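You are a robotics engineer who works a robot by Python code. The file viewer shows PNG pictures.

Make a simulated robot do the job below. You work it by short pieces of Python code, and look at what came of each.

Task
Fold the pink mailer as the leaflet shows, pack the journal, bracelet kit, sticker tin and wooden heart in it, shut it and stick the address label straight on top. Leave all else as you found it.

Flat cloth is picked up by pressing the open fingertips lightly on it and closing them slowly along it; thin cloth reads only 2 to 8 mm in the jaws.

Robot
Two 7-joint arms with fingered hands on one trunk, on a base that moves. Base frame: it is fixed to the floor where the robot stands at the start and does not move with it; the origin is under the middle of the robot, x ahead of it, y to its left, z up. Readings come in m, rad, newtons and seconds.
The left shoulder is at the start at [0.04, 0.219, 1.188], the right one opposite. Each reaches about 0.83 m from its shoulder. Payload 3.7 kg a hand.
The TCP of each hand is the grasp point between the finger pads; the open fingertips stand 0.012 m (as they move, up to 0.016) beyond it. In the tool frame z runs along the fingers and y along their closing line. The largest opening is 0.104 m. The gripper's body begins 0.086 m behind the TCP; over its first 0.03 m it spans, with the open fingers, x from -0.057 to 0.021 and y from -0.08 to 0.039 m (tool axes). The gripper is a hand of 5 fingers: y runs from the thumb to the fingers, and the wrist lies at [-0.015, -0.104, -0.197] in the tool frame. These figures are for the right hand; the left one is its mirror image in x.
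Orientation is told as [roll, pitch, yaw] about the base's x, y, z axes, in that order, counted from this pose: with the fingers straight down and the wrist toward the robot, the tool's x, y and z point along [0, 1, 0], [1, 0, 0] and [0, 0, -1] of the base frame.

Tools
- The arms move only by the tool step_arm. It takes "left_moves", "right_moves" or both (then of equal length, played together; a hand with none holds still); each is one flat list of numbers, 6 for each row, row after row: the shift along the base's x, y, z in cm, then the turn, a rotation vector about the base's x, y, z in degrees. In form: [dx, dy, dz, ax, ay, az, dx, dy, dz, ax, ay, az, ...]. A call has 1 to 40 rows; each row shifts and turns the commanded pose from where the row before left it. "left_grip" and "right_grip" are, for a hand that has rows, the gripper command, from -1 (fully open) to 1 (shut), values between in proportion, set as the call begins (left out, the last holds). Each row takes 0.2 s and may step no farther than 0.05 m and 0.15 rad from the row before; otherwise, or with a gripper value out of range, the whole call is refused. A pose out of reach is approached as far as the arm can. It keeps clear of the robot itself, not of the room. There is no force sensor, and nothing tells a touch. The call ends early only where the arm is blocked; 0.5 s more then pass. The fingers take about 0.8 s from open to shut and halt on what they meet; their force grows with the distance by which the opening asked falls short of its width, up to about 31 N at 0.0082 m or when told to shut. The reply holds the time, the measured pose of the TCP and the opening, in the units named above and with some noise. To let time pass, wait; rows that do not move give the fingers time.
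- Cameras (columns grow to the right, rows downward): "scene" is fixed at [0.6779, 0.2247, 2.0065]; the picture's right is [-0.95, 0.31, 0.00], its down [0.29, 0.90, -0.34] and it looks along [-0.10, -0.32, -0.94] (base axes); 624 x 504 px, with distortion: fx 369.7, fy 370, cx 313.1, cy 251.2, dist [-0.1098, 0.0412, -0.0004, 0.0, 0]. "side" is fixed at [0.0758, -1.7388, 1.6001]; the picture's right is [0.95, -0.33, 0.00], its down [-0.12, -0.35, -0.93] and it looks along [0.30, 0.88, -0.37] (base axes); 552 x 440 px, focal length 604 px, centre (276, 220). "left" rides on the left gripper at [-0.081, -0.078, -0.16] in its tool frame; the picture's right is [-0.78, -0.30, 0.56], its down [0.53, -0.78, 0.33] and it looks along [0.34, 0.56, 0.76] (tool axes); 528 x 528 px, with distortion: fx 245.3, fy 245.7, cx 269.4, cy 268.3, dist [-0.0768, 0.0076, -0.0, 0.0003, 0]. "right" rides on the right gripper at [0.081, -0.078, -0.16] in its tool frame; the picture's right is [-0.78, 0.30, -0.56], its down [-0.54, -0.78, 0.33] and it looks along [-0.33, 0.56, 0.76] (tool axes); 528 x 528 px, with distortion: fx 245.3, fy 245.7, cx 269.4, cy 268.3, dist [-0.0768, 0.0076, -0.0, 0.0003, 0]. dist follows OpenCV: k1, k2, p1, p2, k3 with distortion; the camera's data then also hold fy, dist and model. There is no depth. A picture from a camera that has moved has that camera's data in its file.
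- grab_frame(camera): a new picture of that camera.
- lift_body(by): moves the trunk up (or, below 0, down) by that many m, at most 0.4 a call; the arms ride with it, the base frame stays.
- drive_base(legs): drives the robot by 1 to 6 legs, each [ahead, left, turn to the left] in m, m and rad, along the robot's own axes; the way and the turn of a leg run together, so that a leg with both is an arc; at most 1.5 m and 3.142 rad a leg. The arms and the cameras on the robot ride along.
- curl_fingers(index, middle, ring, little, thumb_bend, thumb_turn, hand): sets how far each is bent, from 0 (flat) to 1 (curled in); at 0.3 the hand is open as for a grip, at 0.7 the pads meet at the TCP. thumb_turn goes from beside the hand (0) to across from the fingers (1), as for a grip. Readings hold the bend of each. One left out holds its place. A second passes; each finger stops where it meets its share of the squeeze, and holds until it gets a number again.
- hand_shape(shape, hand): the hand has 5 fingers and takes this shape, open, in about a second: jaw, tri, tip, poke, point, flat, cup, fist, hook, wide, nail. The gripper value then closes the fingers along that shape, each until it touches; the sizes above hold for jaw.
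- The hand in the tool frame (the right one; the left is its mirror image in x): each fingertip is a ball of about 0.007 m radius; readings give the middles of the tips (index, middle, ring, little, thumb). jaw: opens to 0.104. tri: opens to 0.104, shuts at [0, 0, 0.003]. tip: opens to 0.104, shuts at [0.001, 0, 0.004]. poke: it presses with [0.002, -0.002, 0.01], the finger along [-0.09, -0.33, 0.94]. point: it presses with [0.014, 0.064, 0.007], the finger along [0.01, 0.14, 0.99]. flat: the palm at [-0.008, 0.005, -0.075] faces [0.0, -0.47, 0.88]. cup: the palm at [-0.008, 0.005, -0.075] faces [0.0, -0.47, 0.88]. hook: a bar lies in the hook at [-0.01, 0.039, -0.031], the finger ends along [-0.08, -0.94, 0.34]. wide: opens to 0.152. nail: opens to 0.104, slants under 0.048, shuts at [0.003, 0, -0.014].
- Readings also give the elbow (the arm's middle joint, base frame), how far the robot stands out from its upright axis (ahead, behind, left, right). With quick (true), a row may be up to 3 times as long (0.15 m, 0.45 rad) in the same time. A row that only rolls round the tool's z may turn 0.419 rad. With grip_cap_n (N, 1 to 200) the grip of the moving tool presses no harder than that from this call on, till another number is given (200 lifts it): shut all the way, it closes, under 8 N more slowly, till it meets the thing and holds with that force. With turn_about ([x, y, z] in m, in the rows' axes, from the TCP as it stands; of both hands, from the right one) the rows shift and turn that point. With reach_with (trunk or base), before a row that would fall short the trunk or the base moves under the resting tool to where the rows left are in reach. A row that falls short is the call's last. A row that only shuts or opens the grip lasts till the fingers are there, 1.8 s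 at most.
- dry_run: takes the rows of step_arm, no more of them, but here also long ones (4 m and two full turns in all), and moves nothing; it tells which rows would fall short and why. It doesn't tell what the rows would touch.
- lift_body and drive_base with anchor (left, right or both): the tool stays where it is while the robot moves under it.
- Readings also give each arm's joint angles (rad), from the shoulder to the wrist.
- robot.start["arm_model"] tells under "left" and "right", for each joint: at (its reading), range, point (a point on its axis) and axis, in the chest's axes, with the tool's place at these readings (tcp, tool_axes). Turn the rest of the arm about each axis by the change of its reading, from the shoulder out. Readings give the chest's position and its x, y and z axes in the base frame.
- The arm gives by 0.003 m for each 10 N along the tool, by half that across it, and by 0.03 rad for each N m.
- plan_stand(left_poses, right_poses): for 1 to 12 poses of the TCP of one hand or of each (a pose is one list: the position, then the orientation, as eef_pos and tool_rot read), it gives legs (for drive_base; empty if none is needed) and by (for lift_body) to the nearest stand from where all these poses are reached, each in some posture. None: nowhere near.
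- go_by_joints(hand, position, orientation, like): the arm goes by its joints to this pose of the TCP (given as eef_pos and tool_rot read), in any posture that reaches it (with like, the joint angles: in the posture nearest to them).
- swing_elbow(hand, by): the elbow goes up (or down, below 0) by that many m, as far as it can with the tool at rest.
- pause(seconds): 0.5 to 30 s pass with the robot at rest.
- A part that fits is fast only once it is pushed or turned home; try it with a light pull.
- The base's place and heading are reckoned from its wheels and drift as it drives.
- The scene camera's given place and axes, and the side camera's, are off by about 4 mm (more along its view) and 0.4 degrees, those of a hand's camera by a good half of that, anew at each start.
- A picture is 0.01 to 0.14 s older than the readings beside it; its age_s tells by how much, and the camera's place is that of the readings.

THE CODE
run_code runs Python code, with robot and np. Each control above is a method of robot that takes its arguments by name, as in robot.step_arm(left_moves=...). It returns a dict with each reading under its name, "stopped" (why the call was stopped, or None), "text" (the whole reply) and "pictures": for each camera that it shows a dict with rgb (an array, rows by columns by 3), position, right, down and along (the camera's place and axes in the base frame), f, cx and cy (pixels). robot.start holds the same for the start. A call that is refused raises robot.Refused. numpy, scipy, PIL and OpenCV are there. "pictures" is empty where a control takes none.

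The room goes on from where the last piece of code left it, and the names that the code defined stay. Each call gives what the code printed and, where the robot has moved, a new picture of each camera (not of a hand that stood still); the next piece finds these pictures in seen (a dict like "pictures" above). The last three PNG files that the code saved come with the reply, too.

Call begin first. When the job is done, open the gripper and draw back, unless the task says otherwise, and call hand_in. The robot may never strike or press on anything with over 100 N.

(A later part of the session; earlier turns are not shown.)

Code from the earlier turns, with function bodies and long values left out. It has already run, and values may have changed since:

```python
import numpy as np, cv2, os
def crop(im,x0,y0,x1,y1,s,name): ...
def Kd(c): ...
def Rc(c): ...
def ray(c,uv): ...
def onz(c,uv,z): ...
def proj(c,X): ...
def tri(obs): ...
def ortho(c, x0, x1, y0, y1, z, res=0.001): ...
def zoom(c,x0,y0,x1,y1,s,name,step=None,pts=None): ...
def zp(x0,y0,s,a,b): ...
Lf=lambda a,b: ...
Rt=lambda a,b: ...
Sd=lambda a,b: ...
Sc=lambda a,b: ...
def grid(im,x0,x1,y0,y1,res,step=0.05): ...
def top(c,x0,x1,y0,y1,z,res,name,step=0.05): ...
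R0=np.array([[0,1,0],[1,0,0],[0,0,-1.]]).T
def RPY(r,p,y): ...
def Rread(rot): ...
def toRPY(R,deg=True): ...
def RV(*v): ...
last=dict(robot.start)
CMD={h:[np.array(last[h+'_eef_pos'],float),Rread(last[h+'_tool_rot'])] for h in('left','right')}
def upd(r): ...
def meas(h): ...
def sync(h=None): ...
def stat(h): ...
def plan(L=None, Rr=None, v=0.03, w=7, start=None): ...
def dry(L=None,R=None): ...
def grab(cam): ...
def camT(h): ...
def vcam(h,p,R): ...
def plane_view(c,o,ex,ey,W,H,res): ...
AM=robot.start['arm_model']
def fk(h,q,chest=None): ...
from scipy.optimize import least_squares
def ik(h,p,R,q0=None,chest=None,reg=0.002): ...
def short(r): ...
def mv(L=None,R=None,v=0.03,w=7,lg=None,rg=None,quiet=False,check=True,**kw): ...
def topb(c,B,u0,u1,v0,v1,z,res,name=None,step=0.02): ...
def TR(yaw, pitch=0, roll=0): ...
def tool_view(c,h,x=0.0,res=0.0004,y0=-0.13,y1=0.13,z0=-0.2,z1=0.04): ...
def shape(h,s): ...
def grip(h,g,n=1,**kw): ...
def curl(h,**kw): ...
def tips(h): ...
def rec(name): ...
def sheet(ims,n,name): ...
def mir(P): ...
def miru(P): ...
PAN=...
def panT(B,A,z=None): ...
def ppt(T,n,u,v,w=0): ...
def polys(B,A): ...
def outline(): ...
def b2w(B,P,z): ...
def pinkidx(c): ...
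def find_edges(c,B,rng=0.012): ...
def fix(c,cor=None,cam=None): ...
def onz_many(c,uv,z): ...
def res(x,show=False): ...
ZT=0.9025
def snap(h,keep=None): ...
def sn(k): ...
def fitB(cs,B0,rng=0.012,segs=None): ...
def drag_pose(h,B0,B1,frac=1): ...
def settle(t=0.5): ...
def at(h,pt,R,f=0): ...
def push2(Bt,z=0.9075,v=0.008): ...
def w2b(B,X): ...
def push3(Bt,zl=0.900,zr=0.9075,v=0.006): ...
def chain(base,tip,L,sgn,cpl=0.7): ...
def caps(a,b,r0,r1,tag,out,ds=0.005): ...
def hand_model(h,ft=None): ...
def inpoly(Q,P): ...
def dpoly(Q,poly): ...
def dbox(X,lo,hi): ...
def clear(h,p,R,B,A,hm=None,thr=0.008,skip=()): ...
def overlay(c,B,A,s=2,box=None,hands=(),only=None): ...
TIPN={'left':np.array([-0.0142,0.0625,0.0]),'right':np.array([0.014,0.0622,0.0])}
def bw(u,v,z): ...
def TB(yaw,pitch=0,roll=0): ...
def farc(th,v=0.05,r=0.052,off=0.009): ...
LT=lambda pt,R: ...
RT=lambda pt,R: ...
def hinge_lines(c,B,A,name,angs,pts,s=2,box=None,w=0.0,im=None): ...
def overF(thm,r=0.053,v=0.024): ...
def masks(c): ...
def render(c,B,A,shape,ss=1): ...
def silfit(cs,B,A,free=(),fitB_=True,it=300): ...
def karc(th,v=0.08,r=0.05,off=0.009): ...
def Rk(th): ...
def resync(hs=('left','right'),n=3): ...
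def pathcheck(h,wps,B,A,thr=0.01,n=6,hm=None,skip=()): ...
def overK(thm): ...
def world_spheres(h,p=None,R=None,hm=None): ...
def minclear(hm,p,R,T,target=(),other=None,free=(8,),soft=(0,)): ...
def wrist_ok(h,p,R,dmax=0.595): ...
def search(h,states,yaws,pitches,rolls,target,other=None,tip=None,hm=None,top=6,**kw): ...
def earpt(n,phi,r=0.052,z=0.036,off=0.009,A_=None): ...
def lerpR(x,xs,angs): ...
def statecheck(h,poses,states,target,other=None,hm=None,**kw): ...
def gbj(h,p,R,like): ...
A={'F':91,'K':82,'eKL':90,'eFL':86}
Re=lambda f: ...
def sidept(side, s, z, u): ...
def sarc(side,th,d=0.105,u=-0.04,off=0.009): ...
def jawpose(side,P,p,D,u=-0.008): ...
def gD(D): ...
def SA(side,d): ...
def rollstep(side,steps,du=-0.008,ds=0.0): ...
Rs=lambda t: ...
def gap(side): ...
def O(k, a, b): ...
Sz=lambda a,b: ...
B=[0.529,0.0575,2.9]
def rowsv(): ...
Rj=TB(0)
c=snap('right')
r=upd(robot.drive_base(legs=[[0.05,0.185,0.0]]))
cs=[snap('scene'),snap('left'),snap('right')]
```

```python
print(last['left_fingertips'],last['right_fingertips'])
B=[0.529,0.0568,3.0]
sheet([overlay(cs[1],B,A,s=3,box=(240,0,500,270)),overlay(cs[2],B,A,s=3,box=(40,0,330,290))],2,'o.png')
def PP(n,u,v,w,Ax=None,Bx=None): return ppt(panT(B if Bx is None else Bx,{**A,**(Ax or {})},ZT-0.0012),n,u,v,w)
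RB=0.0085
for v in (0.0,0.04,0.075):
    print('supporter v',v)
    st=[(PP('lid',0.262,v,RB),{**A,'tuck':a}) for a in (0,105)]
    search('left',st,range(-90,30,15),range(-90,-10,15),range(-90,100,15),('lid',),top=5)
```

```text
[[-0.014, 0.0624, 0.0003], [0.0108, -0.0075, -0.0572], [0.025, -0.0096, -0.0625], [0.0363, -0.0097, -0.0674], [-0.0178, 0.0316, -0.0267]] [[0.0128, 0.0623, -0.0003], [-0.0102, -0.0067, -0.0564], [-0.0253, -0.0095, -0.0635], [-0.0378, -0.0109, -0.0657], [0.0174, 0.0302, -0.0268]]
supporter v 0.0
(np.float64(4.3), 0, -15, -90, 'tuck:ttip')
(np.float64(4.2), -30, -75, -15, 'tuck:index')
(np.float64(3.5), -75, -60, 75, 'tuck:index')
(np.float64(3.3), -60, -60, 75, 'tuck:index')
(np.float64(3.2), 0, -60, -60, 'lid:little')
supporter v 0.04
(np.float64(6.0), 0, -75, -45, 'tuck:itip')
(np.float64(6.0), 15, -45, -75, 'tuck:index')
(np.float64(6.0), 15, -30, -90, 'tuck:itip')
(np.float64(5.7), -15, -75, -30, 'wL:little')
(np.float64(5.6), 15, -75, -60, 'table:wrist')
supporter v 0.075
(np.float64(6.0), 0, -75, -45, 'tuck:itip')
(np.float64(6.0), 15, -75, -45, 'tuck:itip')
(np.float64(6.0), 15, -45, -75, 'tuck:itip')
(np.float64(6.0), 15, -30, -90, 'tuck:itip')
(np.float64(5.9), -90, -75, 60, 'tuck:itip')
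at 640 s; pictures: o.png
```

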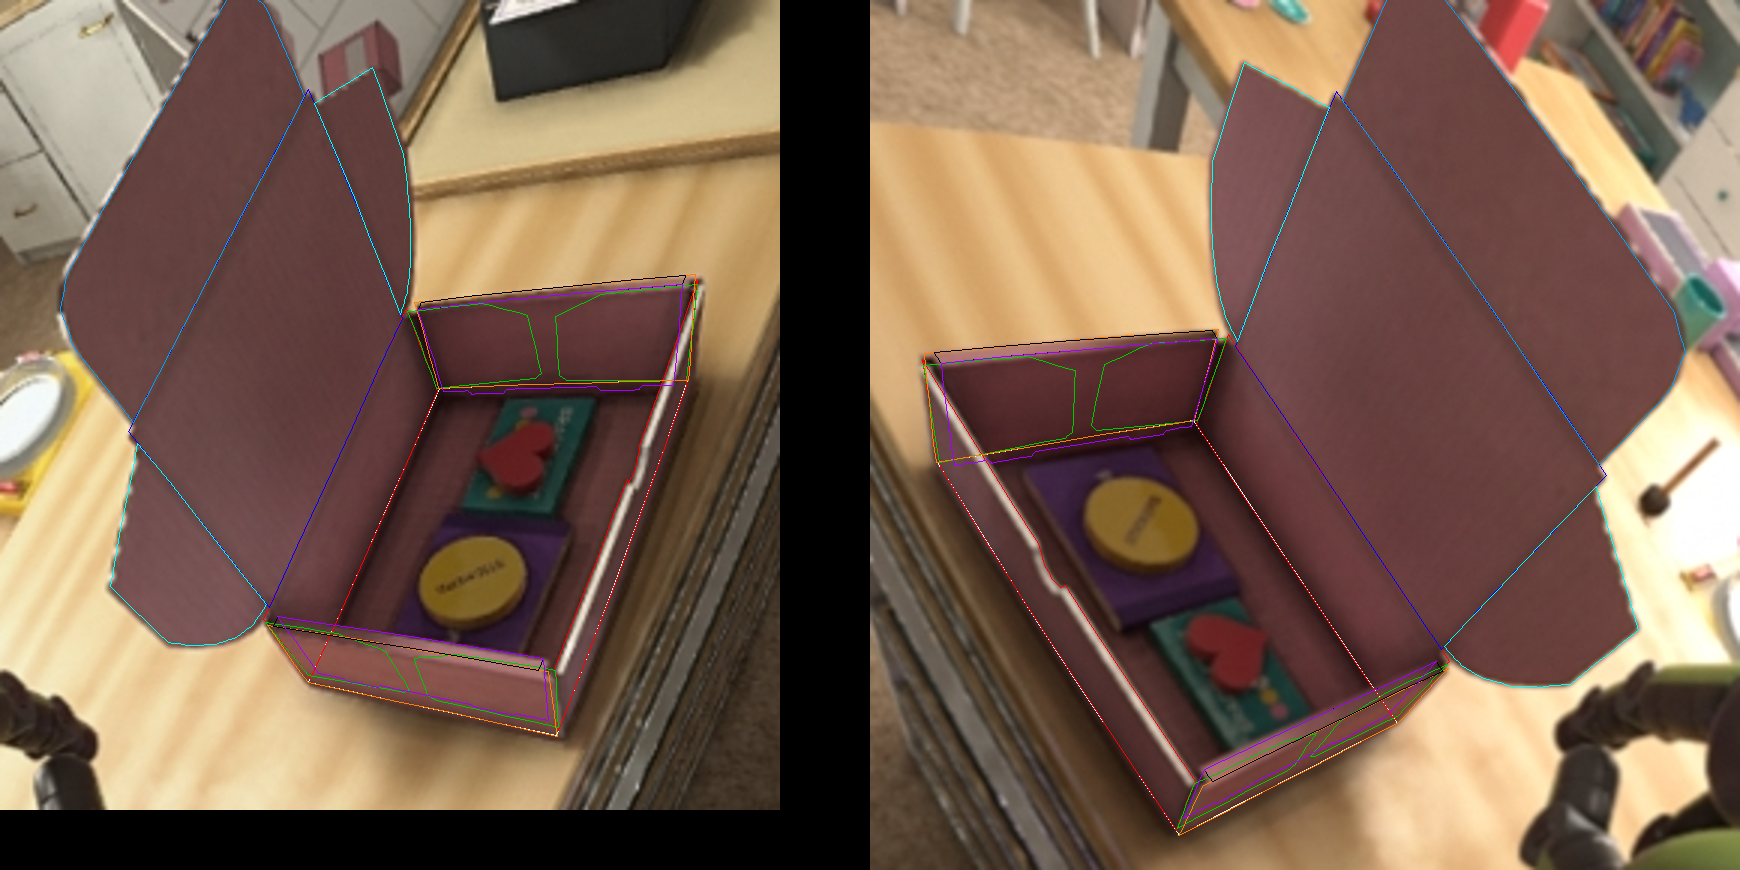

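```python
def FR(az,el,spin=0,Bx=None):
    by=(B if Bx is None else Bx)[2]
    return RV(0,0,az+by)@RV(0,-(90+el),0)@R0@RV(0,0,spin)
def jm(h,p,R,q0=None):
    q,e=ik(h,p,R,q0);lo,hi=np.array(AM[h]['range']).T
    return q,e,np.minimum(q-lo,hi-q).min()
def search2(h,states,azs,els,spins,target,other=None,tip=None,hm=None,top=8,cap=0.012,**kw):
    hm=hand_model(h) if hm is None else hm;tip=TIPN[h] if tip is None else tip;Ts=[panT(B,a,ZT-0.0012) for _,a in states];out=[]
    for az in azs:
        for el in els:
            for sp in spins:
                R=FR(az,el,sp);ps=[np.array(x)-R@tip for x,_ in states]
                if not all(wrist_ok(h,p,R) for p in ps): continue
                w=(1,None)
                for p,T in zip(ps,Ts):
                    c=minclear(hm,p,R,T,target,other,**kw)
                    if c[0]<w[0]: w=c
                    if w[0]<0: break
                if w[0]>0: out.append([round(float(w[0])*1000,1),az,el,sp,w[1],ps[0],R])
    out.sort(key=lambda x:-min(x[0],cap*1000))
    for o in out[:top]:
        q,e,m=jm(h,o[5],o[6]);print(o[:5],'q',q.round(2),'e%.3f m%.2f'%(e,m),'wrist',(o[5]+o[6]@np.array([0.015 if h=='left' else -0.015,-0.104,-0.197])).round(2))
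    return out
print(FR(0,-90),TB(0))
for v in (0.03,0.06):
    print('supporter v',v)
    st=[(PP('lid',0.260,v,RB),{**A,'tuck':a}) for a in (0,100)]
    search2('left',st,range(-60,31,15),range(-30,1,10),range(-90,91,15),('lid',),top=14)
```

```text
[[-0.0523  0.9986  0.    ]
 [ 0.9986  0.0523  0.    ]
 [ 0.      0.     -1.    ]] [[-0.0523  0.9986  0.    ]
 [ 0.9986  0.0523  0.    ]
 [ 0.      0.     -1.    ]]
supporter v 0.03
[9.0, -60, 0, -75, 'tuck:itip'] q [-0.1  -0.38 -0.19  2.19  0.47 -0.57  0.59] e0.000 m0.02 wrist [0.37 0.17 1.02]
[9.0, -45, 0, -75, 'tuck:itip'] q [-0.14 -0.38 -0.42  2.12 -0.56 -0.38  1.44] e0.000 m0.02 wrist [0.35 0.11 1.02]
[9.0, -30, 0, -75, 'tuck:itip'] q [ 0.72  0.2  -1.32  1.96 -0.96 -1.62  2.61] e0.000 m0.39 wrist [0.36 0.04 1.02]
[9.0, -15, 0, -75, 'tuck:itip'] q [ 0.91  0.03 -1.46  1.72 -0.89 -1.97  2.69] e0.000 m0.03 wrist [ 0.38 -0.02  1.02]
[9.0, 0, 0, -75, 'tuck:itip'] q [ 0.8  -0.18 -1.26  1.42 -1.13 -1.99  2.6 ] e0.000 m0.02 wrist [ 0.41 -0.07  1.02]
[9.0, 15, 0, -75, 'tuck:itip'] q [ 0.77 -0.38 -1.05  1.08 -1.35 -1.99  2.63] e0.005 m0.02 wrist [ 0.46 -0.12  1.02]
[8.6, -30, -10, -45, 'F:wrist'] q [-0.14 -0.38 -0.38  2.02 -1.24 -0.19  1.55] e0.001 m0.02 wrist [0.37 0.1  0.99]
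[8.6, -15, -10, -45, 'F:wrist'] q [ 0.84  0.23 -1.48  1.86 -1.02 -1.77  2.21] e0.000 m0.24 wrist [0.37 0.04 0.99]
[8.4, 0, -10, 30, 'tuck:index'] q [ 0.71  0.68 -1.27  2.12 -1.1  -1.03  1.15] e0.000 m0.39 wrist [0.38 0.19 1.  ]
[8.3, -60, -10, -30, 'lid:little'] q [ 0.08  0.01 -0.13  1.93  1.6  -0.49 -0.8 ] e0.000 m0.41 wrist [0.43 0.25 0.97]
[8.2, -60, -10, -60, 'tuck:index'] q [-0.04 -0.27 -0.15  2.18  0.59 -0.62  0.31] e0.000 m0.14 wrist [0.38 0.2  1.02]
[8.2, 15, -10, 30, 'tuck:index'] q [ 0.87  0.51 -1.5   2.09 -1.05 -1.5   0.98] e0.000 m0.43 wrist [0.36 0.13 1.  ]
[7.5, -45, -10, -60, 'tuck:index'] q [-0.14 -0.38 -0.32  2.16 -0.1  -0.39  0.72] e0.000 m0.02 wrist [0.36 0.14 1.02]
[7.5, 15, -10, -60, 'tuck:index'] q [ 0.73 -0.32 -1.09  1.21 -1.34 -1.99  2.27] e0.000 m0.02 wrist [ 0.44 -0.1   1.02]
supporter v 0.06
[9.0, -60, -10, -45, 'tuck:itip'] q [ 0.02  0.08 -0.16  2.08  1.09 -0.38 -0.05] e0.000 m0.43 wrist [0.4  0.25 0.99]
[9.0, -60, 0, -75, 'tuck:itip'] q [-0.1  -0.38 -0.09  2.23  0.6  -0.65  0.5 ] e0.000 m0.02 wrist [0.37 0.2  1.02]
[9.0, -45, -10, -15, 'tuck:itip'] q [ 0.21  0.52 -0.56  1.94  1.    0.24 -0.18] e0.000 m0.58 wrist [0.43 0.26 0.96]
[9.0, -45, 0, -75, 'tuck:itip'] q [-0.15 -0.38 -0.33  2.18 -0.28 -0.38  1.18] e0.000 m0.02 wrist [0.35 0.14 1.02]
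[9.0, -30, 0, -75, 'tuck:itip'] q [ 0.64  0.27 -1.23  2.04 -0.99 -1.54  2.58] e0.000 m0.42 wrist [0.36 0.07 1.02]
[9.0, -15, 0, -75, 'tuck:itip'] q [ 0.86  0.12 -1.42  1.82 -0.93 -1.94  2.65] e0.000 m0.07 wrist [0.38 0.01 1.02]
[9.0, 0, 0, -75, 'tuck:itip'] q [ 0.78 -0.08 -1.26  1.54 -1.13 -1.99  2.57] e0.000 m0.02 wrist [ 0.41 -0.04  1.02]
[8.9, -30, -10, 0, 'tuck:itip'] q [ 0.12  0.38 -0.43  1.97  0.88  0.16 -0.5 ] e0.000 m0.54 wrist [0.42 0.25 0.96]
[8.9, -30, -10, 15, 'tuck:itip'] q [ 0.28  0.63 -0.58  1.93  0.83  0.24 -0.44] e0.000 m0.58 wrist [0.44 0.28 0.97]
[8.9, -15, -10, 15, 'tuck:itip'] q [ 0.78  0.82 -1.37  2.05 -1.29 -0.97  1.78] e0.000 m0.47 wrist [0.4  0.24 0.97]
[8.8, -15, -10, 30, 'tuck:index'] q [ 0.13  0.41 -0.34  2.07  0.65 -0.05 -0.73] e0.000 m0.44 wrist [0.41 0.27 1.  ]
[8.7, -15, 0, 45, 'tuck:itip'] q [ 0.29  0.66 -0.54  1.97  0.63  0.19 -0.79] e0.000 m0.54 wrist [0.44 0.3  0.99]
[8.6, -30, -10, -45, 'F:wrist'] q [-0.16 -0.38 -0.29  2.08 -0.69 -0.14  1.04] e0.001 m0.02 wrist [0.36 0.13 0.99]
[8.6, -15, 0, 60, 'tuck:itip'] q [ 0.42  0.82 -0.62  2.02  0.6   0.08 -0.81] e0.000 m0.49 wrist [0.44 0.32 1.03]
at 640 s; pictures: none, as the robot has not moved
```

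```python
curl('left',index=0.0)
print(last['left_fingertips'],last['left_bend'],last['right_bend'])
TIPF={'left':np.array(last['left_fingertips'][0])}
def search3(h,states,yaws,pitches,rolls,target,other=None,tip=None,hm=None,top=8,cap=0.012,pref=None,**kw):
    hm=hand_model(h) if hm is None else hm;tip=TIPN[h] if tip is None else tip;Ts=[panT(B,a,ZT-0.0012) for _,a in states];out=[]
    for y in yaws:
        for pt in pitches:
            for ro in rolls:
                R=TB(y,pt,ro);ps=[np.array(x)-R@tip for x,_ in states]
                if not all(wrist_ok(h,p,R) for p in ps): continue
                w=(1,None)
                for p,T in zip(ps,Ts):
                    c=minclear(hm,p,R,T,target,other,**kw)
                    if c[0]<w[0]: w=c
                    if w[0]<0: break
                if w[0]>0: out.append([round(float(w[0])*1000,1),y,pt,ro,w[1],ps[0],R])
    pref=pref or (0,0,0)
    out.sort(key=lambda x:(-min(x[0],cap*1000),abs(x[1]-pref[0])+abs(x[2]-pref[1])+abs(x[3]-pref[2])))
    for o in out[:top]:
        q,e,m=jm(h,o[5],o[6]);print(o[:5],'q',q.round(2),'e%.3f m%.2f'%(e,m),'wrist',(o[5]+o[6]@np.array([0.015 if h=='left' else -0.015,-0.104,-0.197])).round(2))
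    return out
for v in (0.02,0.05):
    print('supporter v',v)
    st=[(PP('lid',0.260,v,RB),{**A,'tuck':a}) for a in (0,100)]
    search3('left',st,range(-60,1,10),range(-60,-19,5),(-15,0,15),('lid',),tip=TIPF['left'],top=8,cap=0.008,pref=(-30,-35,0))
```

```text
[[-0.0116, 0.0923, -0.0196], [0.0108, -0.0075, -0.0572], [0.025, -0.0096, -0.0625], [0.0363, -0.0097, -0.0674], [-0.0178, 0.0316, -0.0267]] [0.02, 1.0, 1.0, 1.0, 0.99, 0.87] [0.29, 1.0, 1.0, 1.0, 0.98, 0.87]
supporter v 0.02
[8.7, -30, -50, 0, 'tuck:itip'] q [ 0.18  0.27 -0.4   2.26  0.18 -0.78  0.18] e0.000 m0.26 wrist [0.38 0.22 1.05]
[8.7, -30, -55, 0, 'tuck:itip'] q [ 0.1   0.16 -0.33  2.2   0.26 -0.63 -0.02] e0.000 m0.31 wrist [0.39 0.22 1.03]
[8.7, -40, -50, 0, 'tuck:itip'] q [ 0.24  0.4  -0.36  2.18  0.59 -0.68 -0.01] e0.000 m0.34 wrist [0.41 0.26 1.05]
[8.7, -30, -60, 0, 'tuck:itip'] q [ 0.05  0.09 -0.29  2.14  0.39 -0.48 -0.23] e0.000 m0.37 wrist [0.39 0.22 1.01]
[8.4, -20, -50, 0, 'tuck:index'] q [ 0.23  0.29 -0.61  2.29 -0.29 -0.92  0.57] e0.000 m0.23 wrist [0.36 0.18 1.05]
[8.7, -40, -55, 0, 'tuck:itip'] q [ 0.19  0.35 -0.33  2.13  0.65 -0.55 -0.16] e0.000 m0.39 wrist [0.41 0.26 1.03]
[8.7, -30, -50, -15, 'tuck:itip'] q [ 0.21  0.36 -0.33  2.16  0.68 -0.67  0.03] e0.000 m0.35 wrist [0.41 0.26 1.05]
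[8.7, -30, -50, 15, 'tuck:itip'] q [ 0.33  0.41 -0.73  2.29 -0.39 -0.98  0.62] e0.000 m0.23 wrist [0.36 0.18 1.05]
supporter v 0.05
[8.7, -30, -50, 0, 'tuck:itip'] q [ 0.14  0.32 -0.3   2.28  0.31 -0.76  0.11] e0.000 m0.24 wrist [0.38 0.25 1.05]
[8.7, -30, -55, 0, 'tuck:itip'] q [ 0.07  0.22 -0.25  2.23  0.38 -0.62 -0.07] e0.000 m0.29 wrist [0.38 0.25 1.03]
[8.7, -40, -50, 0, 'tuck:itip'] q [ 0.21  0.47 -0.28  2.18  0.72 -0.65 -0.07] e0.000 m0.33 wrist [0.41 0.29 1.05]
[8.7, -30, -60, 0, 'tuck:itip'] q [ 0.04  0.17 -0.23  2.16  0.5  -0.48 -0.25] e0.000 m0.35 wrist [0.39 0.25 1.01]
[8.4, -20, -50, 0, 'tuck:index'] q [ 0.14  0.27 -0.45  2.32 -0.14 -0.86  0.39] e0.000 m0.19 wrist [0.36 0.21 1.05]
[8.7, -40, -55, 0, 'tuck:itip'] q [ 0.16  0.43 -0.28  2.14  0.78 -0.52 -0.21] e0.000 m0.38 wrist [0.41 0.29 1.03]
[8.7, -30, -50, -15, 'tuck:itip'] q [ 0.18  0.43 -0.26  2.17  0.8  -0.65 -0.03] e0.000 m0.35 wrist [0.41 0.29 1.05]
[8.7, -30, -50, 15, 'tuck:itip'] q [ 0.2   0.37 -0.53  2.32 -0.25 -0.89  0.43] e0.000 m0.19 wrist [0.36 0.21 1.05]
at 641 s; pictures: scene, left, side
```

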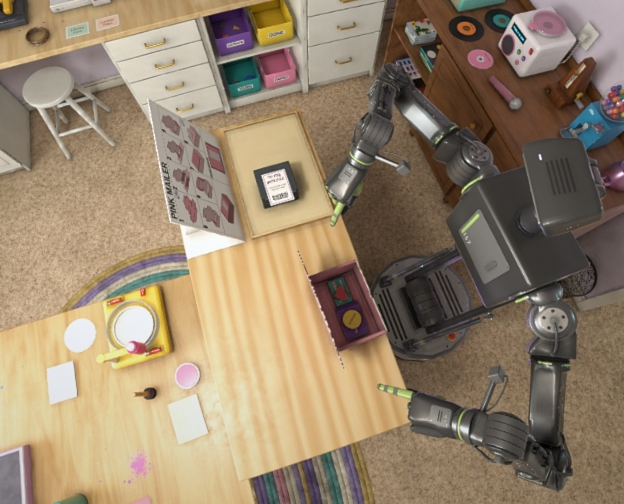

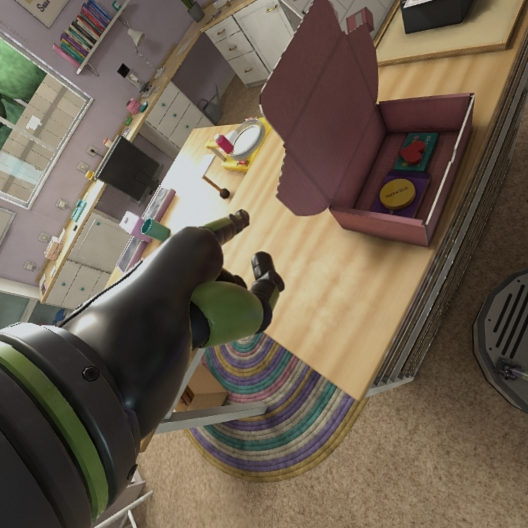

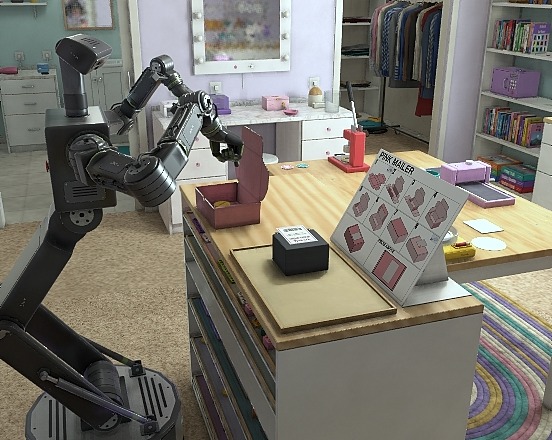

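```python
LID0=6
RsL=TB(-35,-55,0)
psup=PP('lid',0.263,0.02,RB,{'lid':LID0})
Lsup=at('left',psup,RsL,TIPF['left'])
othL=world_spheres('left',*Lsup)
statecheck('left',[Lsup]*3,[{**A,'lid':LID0,'tuck':a} for a in (0,90,100)],('lid',))
def tuckpt(a,lid=LID0,t=0.046,v=0.02): return PP('tuck',0.279+t,v,-RB,{'lid':lid,'tuck':a})
for rng in [(0,15,30),(45,60,80,100),(0,30,60,100)]:
    print(rng)
    st=[(tuckpt(a),{**A,'lid':LID0,'tuck':a}) for a in rng]
    search3('right',st,range(20,101,15),range(-40,21,10),range(-45,46,15),('tuck',),other=othL,top=6,cap=0.007,pref=(50,-10,0))
```

```text
[(10, 'tuck:itip'), (7, 'tuck:itip'), (6, 'tuck:itip')]
(0, 15, 30)
[8.6, 50, 10, 0, 'tuck:index'] q [ 1.82  0.41 -1.27  1.41  1.68 -1.52  0.14] e0.000 m0.49 wrist [ 0.55 -0.04  1.38]
[7.5, 65, 0, 0, 'tuck:ttip'] q [ 1.7   0.49 -1.18  1.42  1.75 -1.4  -0.2 ] e0.000 m0.61 wrist [ 0.57 -0.08  1.35]
[9.4, 50, 20, 0, 'tuck:index'] q [ 1.87  0.27 -1.3   1.19  1.71 -1.69  0.07] e0.000 m0.31 wrist [ 0.58 -0.01  1.4 ]
[7.9, 35, 10, 0, 'tuck:index'] q [ 1.86  0.42 -1.32  1.52  1.6  -1.53  0.49] e0.000 m0.48 wrist [ 0.52 -0.02  1.38]
[9.6, 50, 10, 15, 'tuck:index'] q [ 1.74  0.42 -1.21  1.28  1.82 -1.54  0.14] e0.000 m0.47 wrist [ 0.59 -0.07  1.36]
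[9.2, 65, 10, 0, 'tuck:index'] q [ 1.78  0.37 -1.23  1.25  1.75 -1.57 -0.22] e0.000 m0.44 wrist [ 0.58 -0.05  1.38]
(45, 60, 80, 100)
[7.1, 50, -10, 0, 'otherhand'] q [ 1.65  0.71 -1.22  1.91  1.51 -1.15  0.33] e0.000 m0.60 wrist [ 0.48 -0.1   1.31]
[7.1, 50, 0, 0, 'otherhand'] q [ 1.74  0.6  -1.24  1.76  1.61 -1.33  0.3 ] e0.000 m0.67 wrist [ 0.49 -0.07  1.34]
[7.4, 35, -10, 0, 'otherhand'] q [ 1.7   0.67 -1.25  2.04  1.29 -1.27  0.77] e0.000 m0.47 wrist [ 0.43 -0.07  1.31]
[7.4, 50, -10, -15, 'otherhand'] q [ 1.73  0.68 -1.28  2.04  1.27 -1.24  0.45] e0.000 m0.47 wrist [ 0.43 -0.07  1.31]
[7.0, 50, 10, 0, 'otherhand'] q [ 1.81  0.48 -1.27  1.59  1.69 -1.51  0.25] e0.000 m0.50 wrist [ 0.52 -0.04  1.37]
[7.4, 35, -20, 0, 'otherhand'] q [ 1.57  0.75 -1.21  2.18  1.06 -1.16  0.85] e0.000 m0.33 wrist [ 0.41 -0.08  1.27]
(0, 30, 60, 100)
[7.0, 50, 10, 0, 'otherhand'] q [ 1.82  0.41 -1.27  1.41  1.68 -1.52  0.14] e0.000 m0.49 wrist [ 0.55 -0.04  1.38]
[7.0, 50, 20, 0, 'otherhand'] q [ 1.87  0.27 -1.3   1.19  1.71 -1.69  0.07] e0.000 m0.31 wrist [ 0.58 -0.01  1.4 ]
[7.3, 35, 10, 0, 'otherhand'] q [ 1.86  0.42 -1.32  1.52  1.6  -1.53  0.49] e0.000 m0.48 wrist [ 0.52 -0.02  1.38]
[7.2, 35, 20, 0, 'otherhand'] q [ 1.9   0.28 -1.34  1.28  1.68 -1.69  0.39] e0.000 m0.32 wrist [0.55 0.   1.4 ]
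[7.1, 50, 20, -15, 'otherhand'] q [ 1.93  0.26 -1.37  1.34  1.58 -1.66  0.05] e0.000 m0.34 wrist [0.53 0.02 1.4 ]
[7.1, 20, 10, 0, 'tuck:index'] q [ 1.9   0.38 -1.35  1.58  1.54 -1.58  0.83] e0.000 m0.43 wrist [0.5  0.   1.38]
at 641 s; pictures: none, as the robot has not moved
```

```python
Rt0=TB(55,10,0)
LF=lambda pt,R:at('left',pt,R,TIPF['left'])
ub=RV(0,0,B[2])@np.array([1.,0,0]); vb=RV(0,0,B[2])@np.array([0,1.,0]); zb=np.array([0,0,1.])
WL=[LF(psup-0.07*ub+0.16*vb+0.02*zb,TB(-35,-30,0)),LF(psup-0.05*ub+0.05*vb,RsL),LF(psup-0.005*ub,RsL)]
p0=PP('tuck',0.325,0.02,-RB-0.010)
WR=[RT(np.array([0.55,-0.10,1.21]),TB(50,0,0)),RT(p0+[0,0,0.05],Rt0),RT(p0,Rt0)]
pathcheck('left',WL,B,A); pathcheck('right',WR,B,A)
mv(L=WL); mv(R=WR[:2]); mv(R=WR[2],v=0.015)
settle(0.5)
print(tips('left')[0],psup,tips('right')[0],p0)
cs=[snap('side'),snap('left'),snap('right')]
sheet([overlay(cs[1],B,A,s=1.6,only=('lid','tuck','wL','wR')),overlay(cs[2],B,A,s=1.6,only=('lid','tuck','wL','wR'))],2,'o.png')
```

```text
left near: {}
right near: {(2, 'tuck', 'index'): 9.4, (2, 'tuck', 'ttip'): 9.5}
DRY ['left hand would fall short: row 5, 6, 7 (row 5: joint 4 at its end (1 is at the shoulder); short by 0.008 m and 0.035 rad; another posture of the arm reaches the last pose; with reach_with the robot looks for a place from which the rows are in reach)']
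Traceback (most recent call last):
  File "code117", line 8, in <module>
    mv(L=WL); mv(R=WR[:2]); mv(R=WR[2],v=0.015)
    ~~^^^^^^
  File "code8", line 36, in mv
    raise RuntimeError('would fall short')
RuntimeError: would fall short
at 641 s; pictures: scene, side
```

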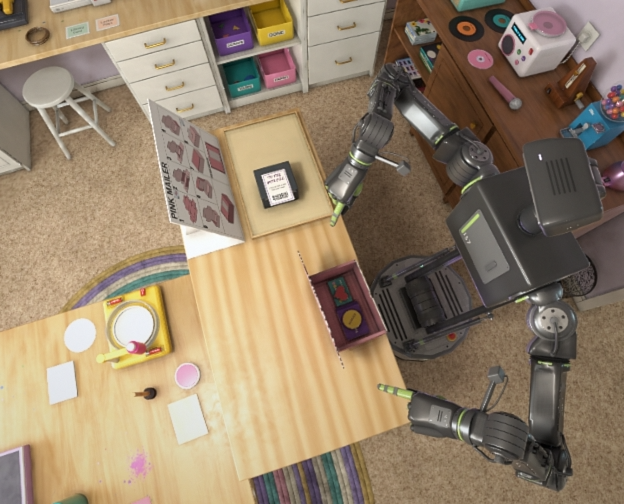

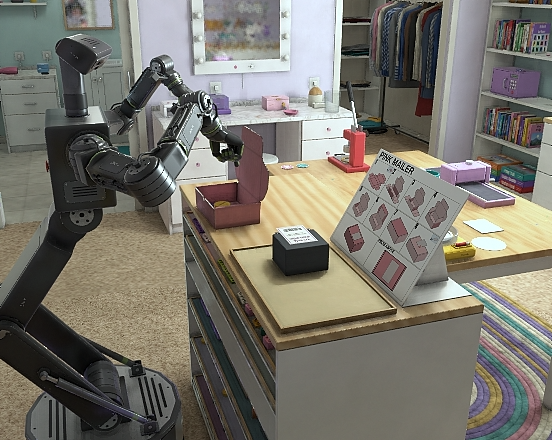

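```python
RsL=TB(-42,-55,0)
WL=[LF(psup-0.03*ub+0.20*vb+0.0*zb,TB(-50,-30,0)),LF(psup-0.025*ub+0.07*vb,TB(-50,-52,0)),LF(psup-0.005*ub,RsL)]
pathcheck('left',WL,B,A)
statecheck('left',[LF(psup,RsL)]*3,[{**A,'lid':LID0,'tuck':a} for a in (0,90,100)],('lid',))
mv(L=WL); mv(R=WR[:2]); mv(R=WR[2],v=0.015)
settle(0.5)
print(tips('left')[0],psup,tips('right')[0],p0)
cs=[snap('side'),snap('left'),snap('right')]
sheet([overlay(cs[1],B,A,s=1.6,only=('lid','tuck','wL','wR')),overlay(cs[2],B,A,s=1.6,only=('lid','tuck','wL','wR'))],2,'o.png')
```

```text
left near: {}
[(10, 'tuck:itip'), (7, 'tuck:itip'), (6, 'tuck:itip')]
left pos [0.5651 0.1116 1.0067] rpy [  0.2 -55.  -38.8] err mm [ 0.1 -0.5  1.3] deg [ 0.1 -0.1  0.3] w 0.0503 elb [0.1704, 0.3461, 0.8686]
right pos [0.6146 0.0236 1.2135] rpy [ 0. 10. 58.] err mm [-0.3  0.6 -0.2] deg [ 0. -0. -0.] w 0.0958 elb [0.4088, -0.228, 1.2868]
right pos [0.6152 0.0234 1.1636] rpy [ 0.1 10.  58. ] err mm [ 0.3  0.4 -0.1] deg [ 0.1  0.1 -0. ] w 0.0958 elb [0.4192, -0.2476, 1.2531]
[0.5829 0.0818 1.0985] [0.5914 0.0801 1.0923] [0.6367 0.0825 1.1534] [0.6354 0.0824 1.1529]
at 649 s; pictures: scene, right, left, side, o.png
```

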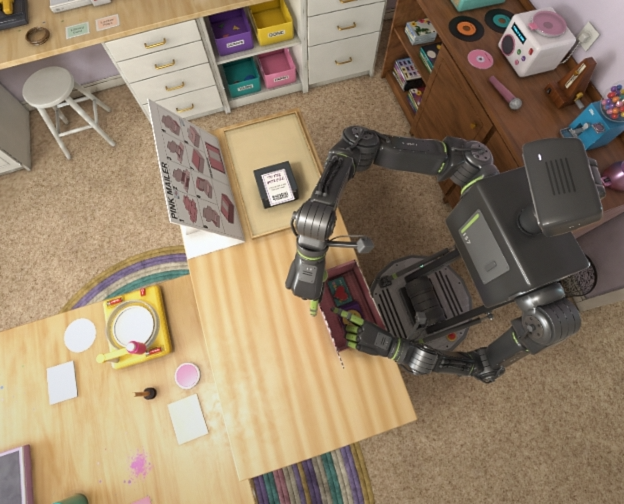

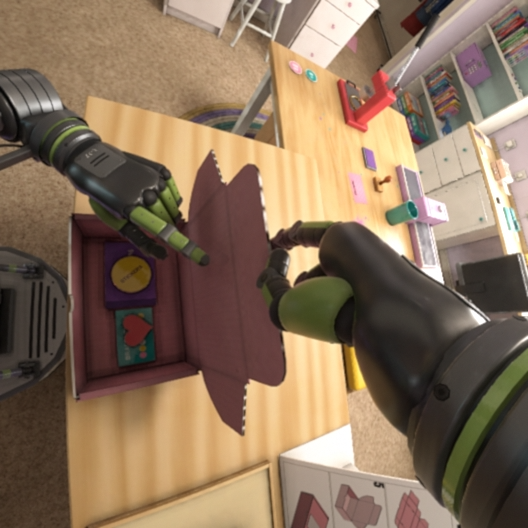

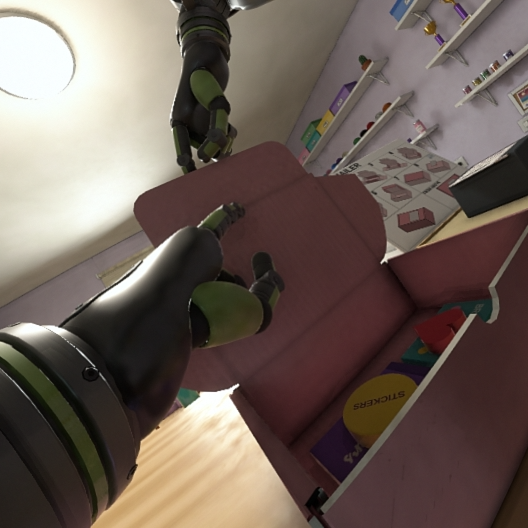

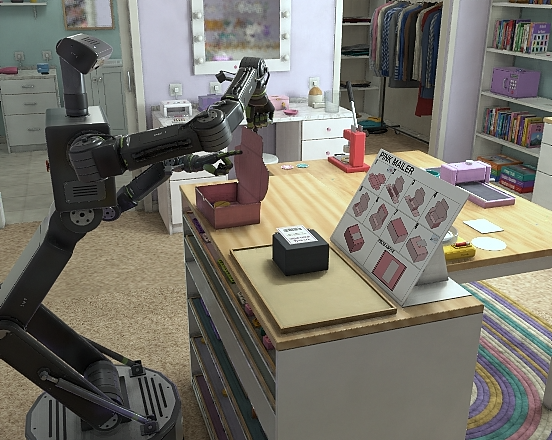

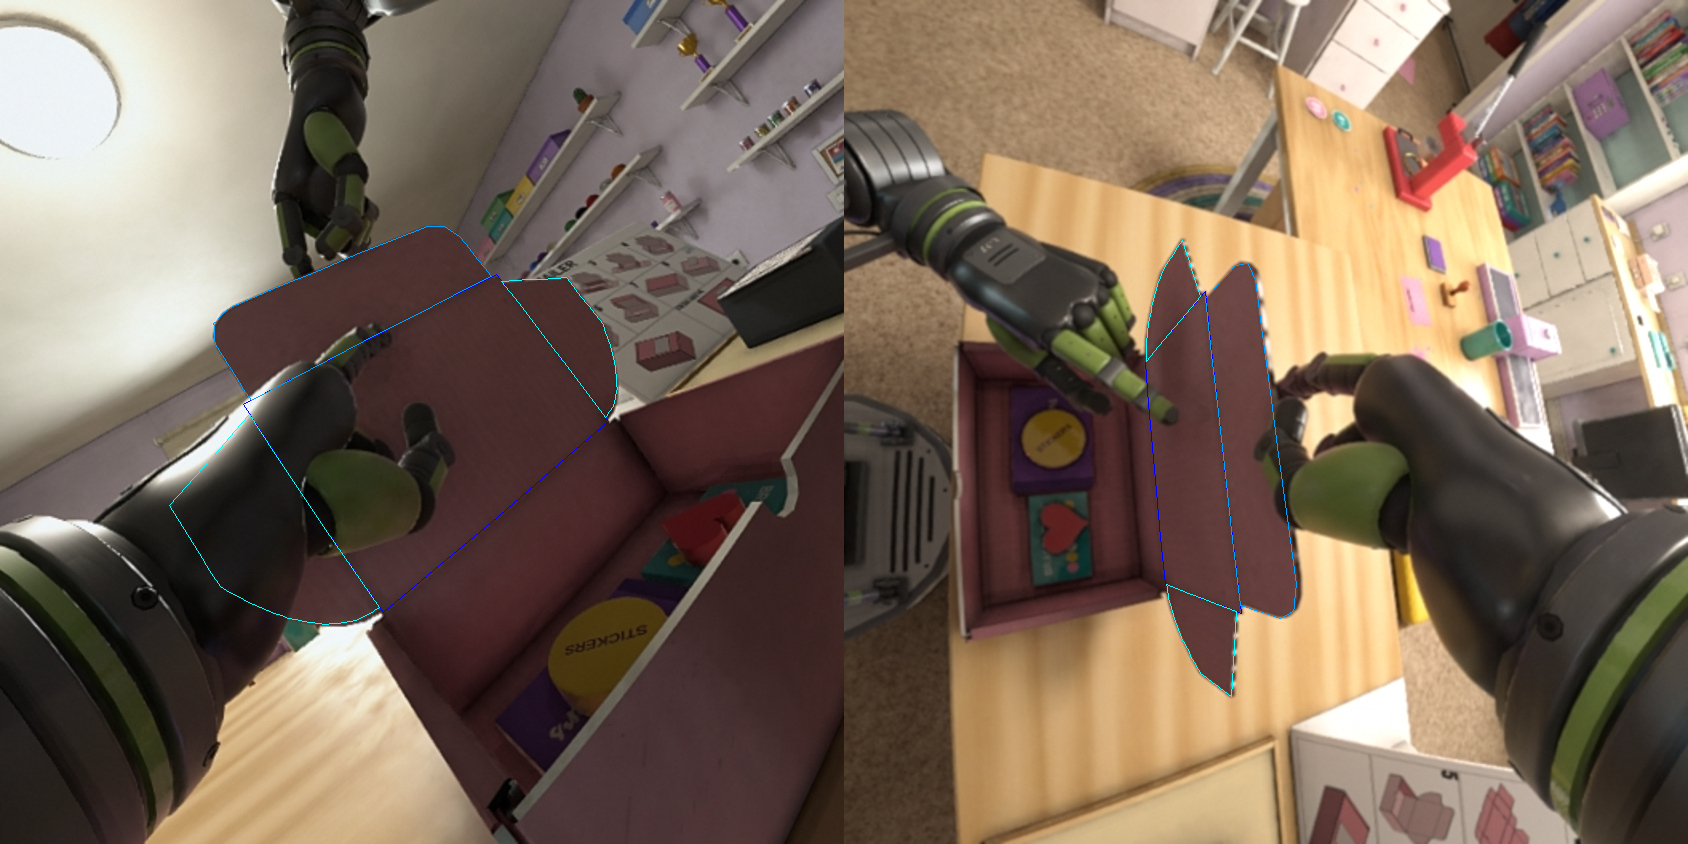

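```python
TIPF['left']=np.array(last['left_fingertips'][0]);print(TIPF)
mv(L=LF(psup+[0.001,0,-0.001],RsL),v=0.01)
pathcheck('left',[CMD['left']],B,{**A,'lid':LID0},thr=0.02)
Rtk=lambda a:lerpR(a,[0,30,60,110],[(55,10,0),(55,10,0),(55,0,0),(55,0,0)])
W=[RT(tuckpt(0,lid=0),Rtk(0))]+[RT(tuckpt(a),Rtk(a)) for a in (0,10,20,30,40,50)]
mv(R=W,v=0.008)
print(tips('left')[0]-psup,tips('right')[0]-tuckpt(50))
cs=[snap('side'),snap('left'),snap('right')]
Ax={**A,'lid':LID0,'tuck':50}
sheet([overlay(cs[1],B,Ax,s=1.6,only=('lid','tuck','wL','wR','F','sL','sR')),overlay(cs[2],B,Ax,s=1.6,only=('lid','tuck','wL','wR','F','sL','sR'))],2,'o.png')
```

```text
{'left': array([-0.0118,  0.0958, -0.025 ])}
left pos [0.5712 0.1125 0.9979] rpy [ -0.1 -54.9 -39. ] err mm [-1.8  1.5 -0.5] deg [ 0.   0.1 -0.1] w 0.0503 elb [0.175, 0.351, 0.8739]
left near: {(0, 'lid', 'index'): 2.5, (0, 'lid', 'ring'): 19.9, (0, 'lid', 'little'): 17.7, (0, 'lid', 'itip'): -0.7, (0, 'tuck', 'index'): 12.1, (0, 'tuck', 'itip'): 10.4, (0, 'wL', 'little'): 17.7}
right pos [0.5473 0.0194 1.1496] rpy [ 0.   2.9 57.4] err mm [0.  0.6 2.4] deg [ 0.4 -0.3 -0.6] w 0.0 elb [0.3948, -0.3128, 1.2322]
[-0.0021 -0.0024  0.0021] [0.0001 0.0012 0.0036]
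at 653 s; pictures: scene, right, left, side, o.png
```

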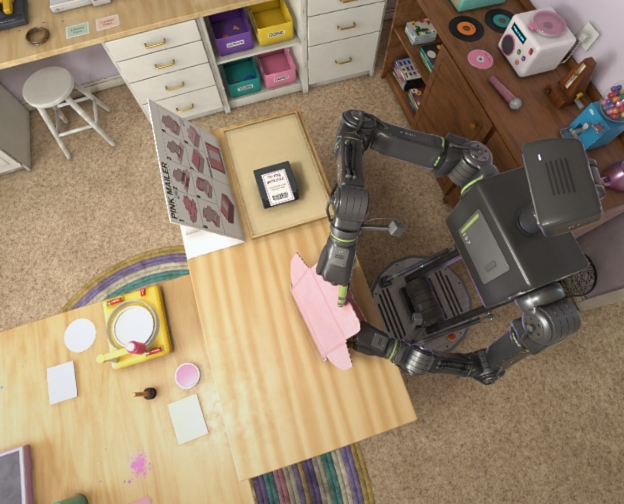

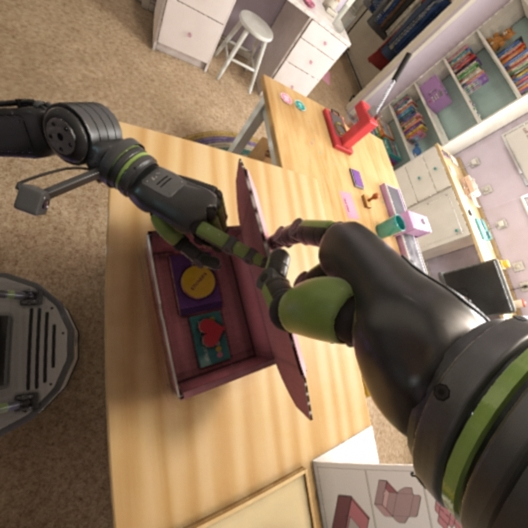

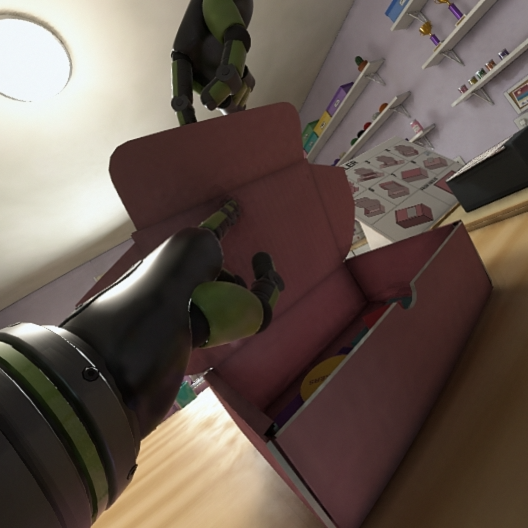

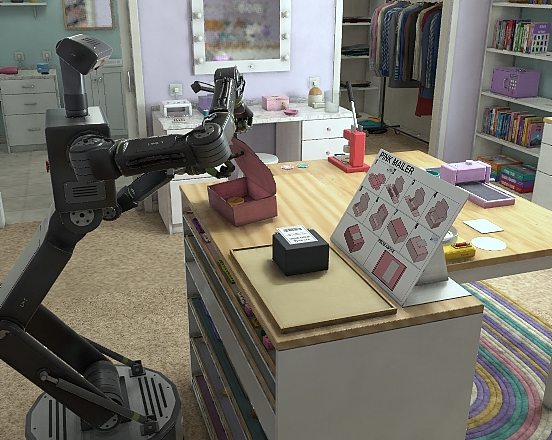

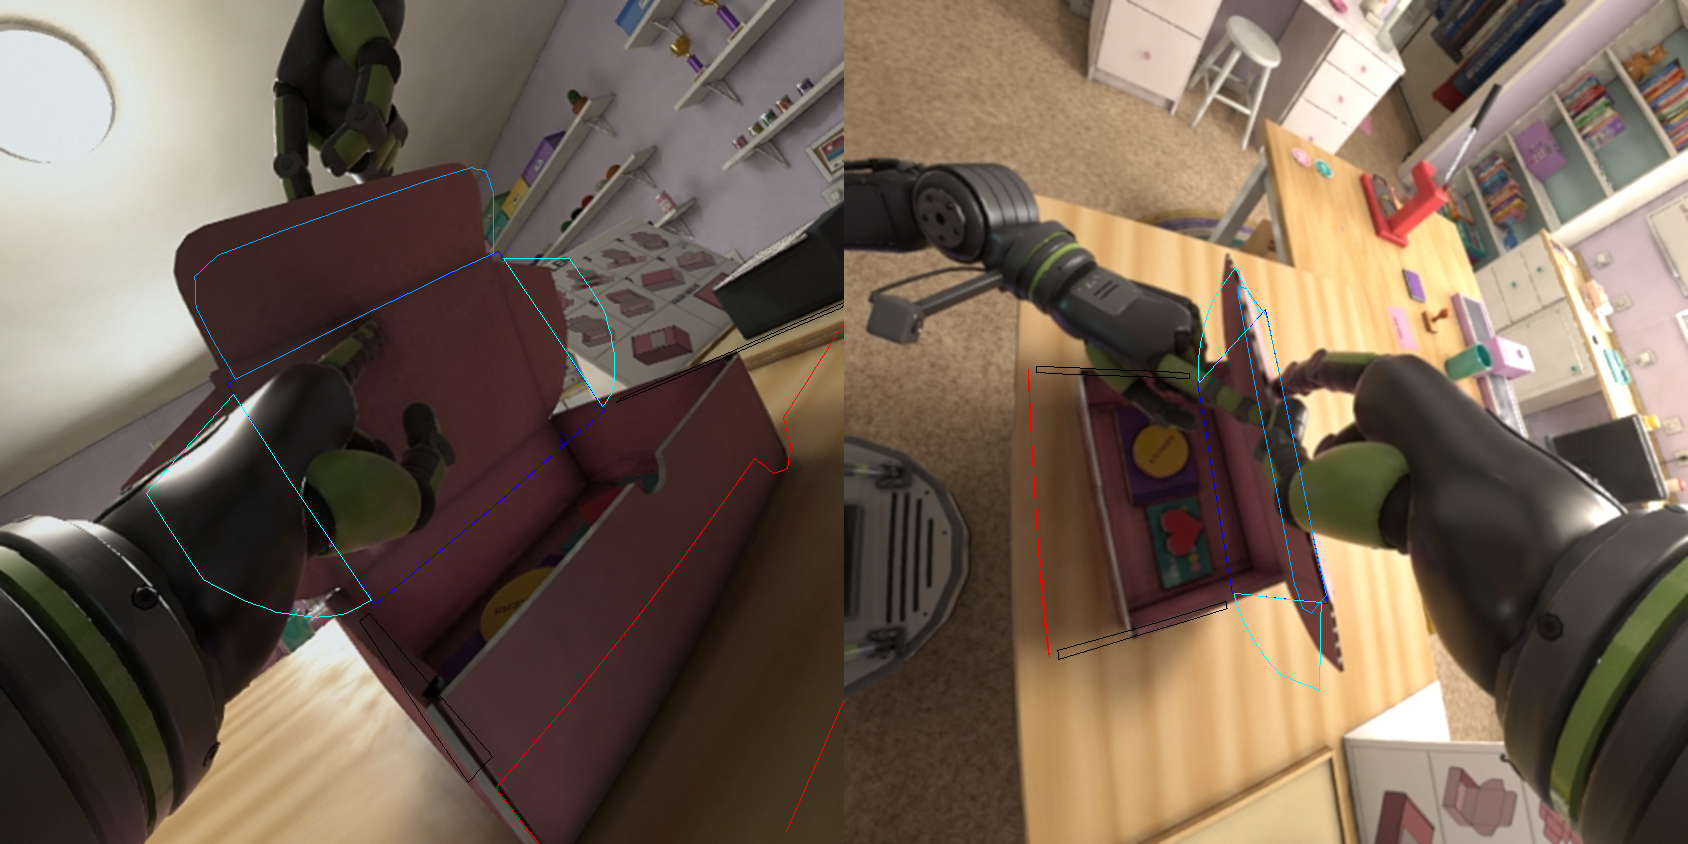

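```python
Bx,Ax=silfit(cs[1:]+[cs[0]],[0.57,0.06,5],{**A,'lid':28,'tuck':20},free=('lid','tuck'),it=400)
sheet([overlay(cs[1],Bx,Ax,s=1.6),overlay(cs[2],Bx,Ax,s=2.6,box=(100,120,360,440)),overlay(cs[0],Bx,Ax,s=7,box=(190,120,300,240))],3,'o.png')
```

```text
sil [0.603  0.0666 6.8116] {'F': 88, 'K': 86, 'eKL': 90, 'eFL': 90, 'eKR': 90, 'eFR': 90, 'oR': 90, 'sR': 90, 'iR': 90, 'oL': 90, 'sL': 90, 'iL': 90, 'lid': np.float64(36.8), 'tuck': np.float64(16.6)} 140
at 653 s; pictures: none, as the robot has not moved
```

View o.png

```text
The path o.png is not an absolute path, it should start with `/`. Maybe you meant /o.png?
```

```python
print(os.getcwd())
sheet([overlay(cs[1],Bx,Ax,s=1.4),overlay(cs[2],Bx,Ax,s=2.3,box=(100,120,360,440)),overlay(cs[0],Bx,Ax,s=5,box=(190,120,300,240))],3,'o2.png')
```

```text
/workdir/runs/start0
at 653 s; pictures: none, as the robot has not moved
```

View /workdir/runs/start0/o2.png

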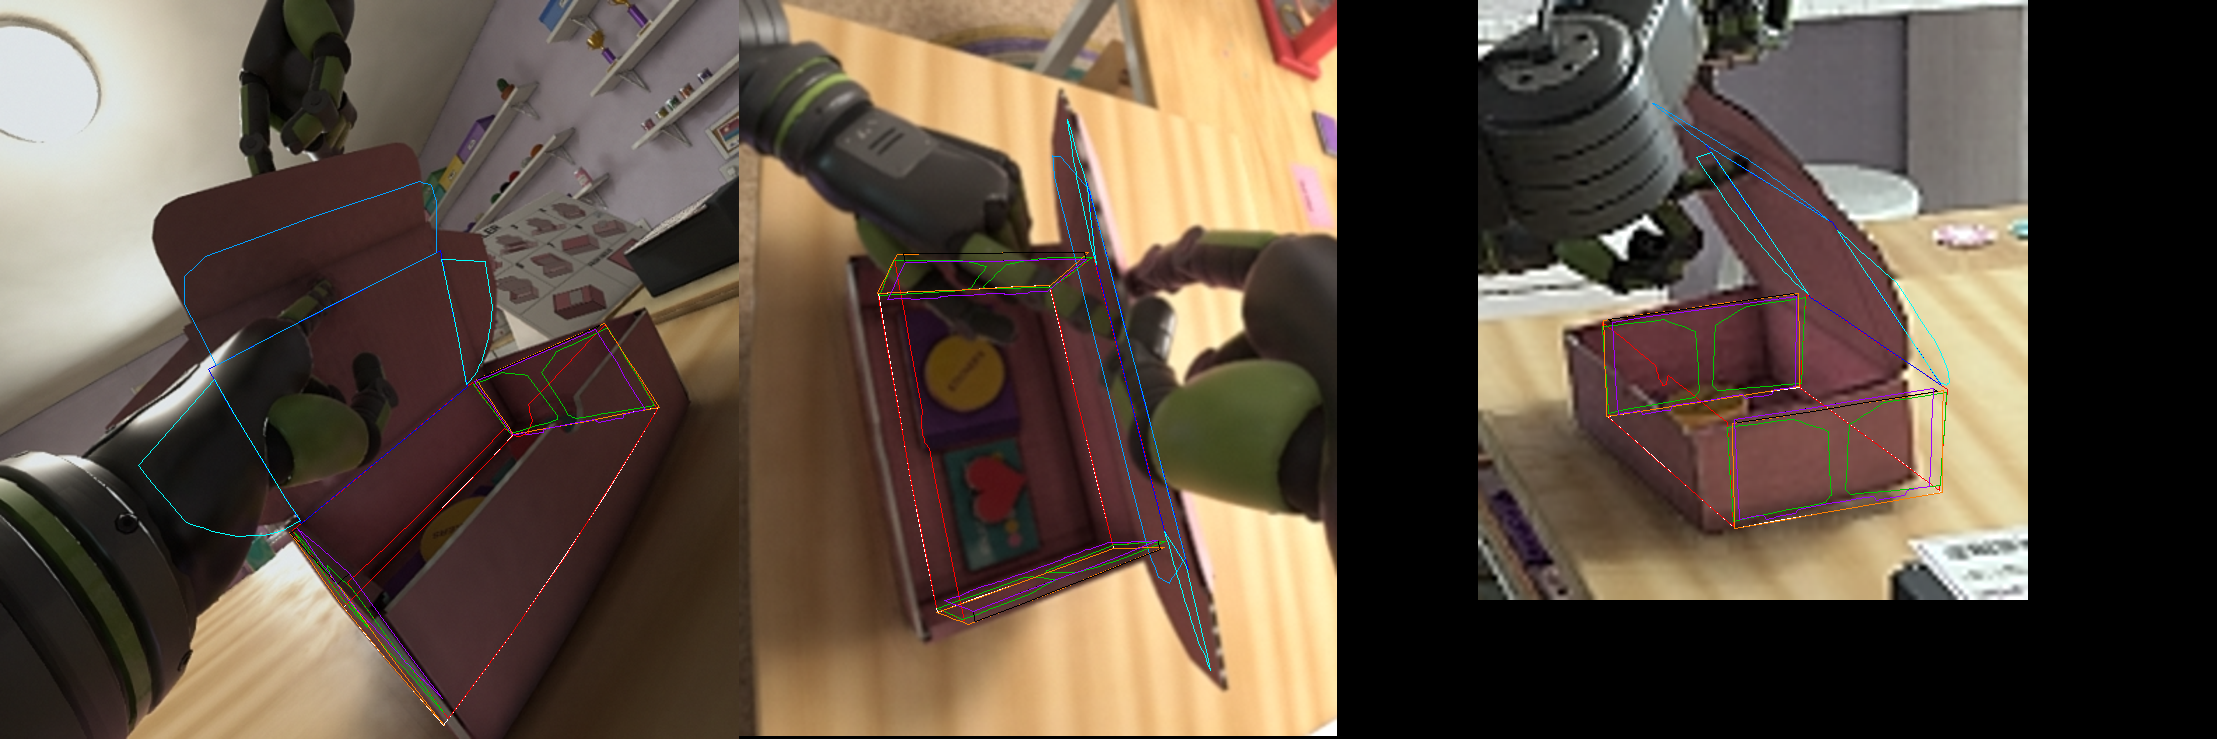

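```python
def ptfit(obs,B,A,free=(),fitB_=True):
    def unpack(x):
        Bx=list(np.array(B)+x[:3]*[.01,.01,3]) if fitB_ else B;k=3 if fitB_ else 0
        return Bx,{**A,**{n:A.get(n,0)+x[k+i]*5 for i,n in enumerate(free)}}
    def f(x):
        Bx,Ax=unpack(x);T=panT(Bx,Ax,ZT-0.0012)
        return np.concatenate([proj(c,ppt(T,n,u,v)[None])[0]-[px,py] for c,n,u,v,px,py in obs])
    s=least_squares(f,np.zeros((3 if fitB_ else 0)+len(free)),loss='soft_l1')
    Bx,Ax=unpack(s.x);Bx=[float(b) for b in Bx];Ax={k:float(v) for k,v in Ax.items()}
    print('pt',np.array(Bx),{k:round(Ax[k],1) for k in free},'res',f(s.x).round(1));return Bx,Ax
cl,cr=cs[1],cs[2]
obs=[(cr,'F',-0.1405,-0.11,179.4,395.6),(cr,'F',-0.1405,0.11,148.7,234),(cr,'K',0.14,-0.11,275.6,364),(cr,'wR',0.25,-0.16,311,417.5),(cr,'wL',0.25,0.16,240,160),
(cl,'F',-0.1405,-0.11,461,220.6),(cl,'F',-0.0715,-0.11,492,287.5),(cl,'F',-0.1405,0.11,275,434),(cl,'K',0.14,-0.11,345,260.6),(cl,'K',0.14,0.11,209,370),(cl,'lid',0.279,0.102,133,232.5),(cl,'tuck',0.333,0.091,114,150)]
Bx,Ax=ptfit(obs,[0.57,0.06,5],{**A,'lid':28,'tuck':20},free=('lid','tuck','K'))
sheet([overlay(cs[1],Bx,Ax,s=1.7),overlay(cs[2],Bx,Ax,s=2.8,box=(100,120,360,440))],2,'o.png')
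```

```text
pt [0.5767 0.0639 8.6991] {'lid': 14.5, 'tuck': 15.4, 'K': 92.3} res [ 0.7  1.5 -3.4  0.  -5.5 -4.9 -0.7 -6.1 -1.4  4.2 -3.9  0.2  4.2 -0.6 -0.4  0.   4.6  8.2  3.6 16.5  3.4 15.6  1.3 26.8]
at 653 s; pictures: o.png
```

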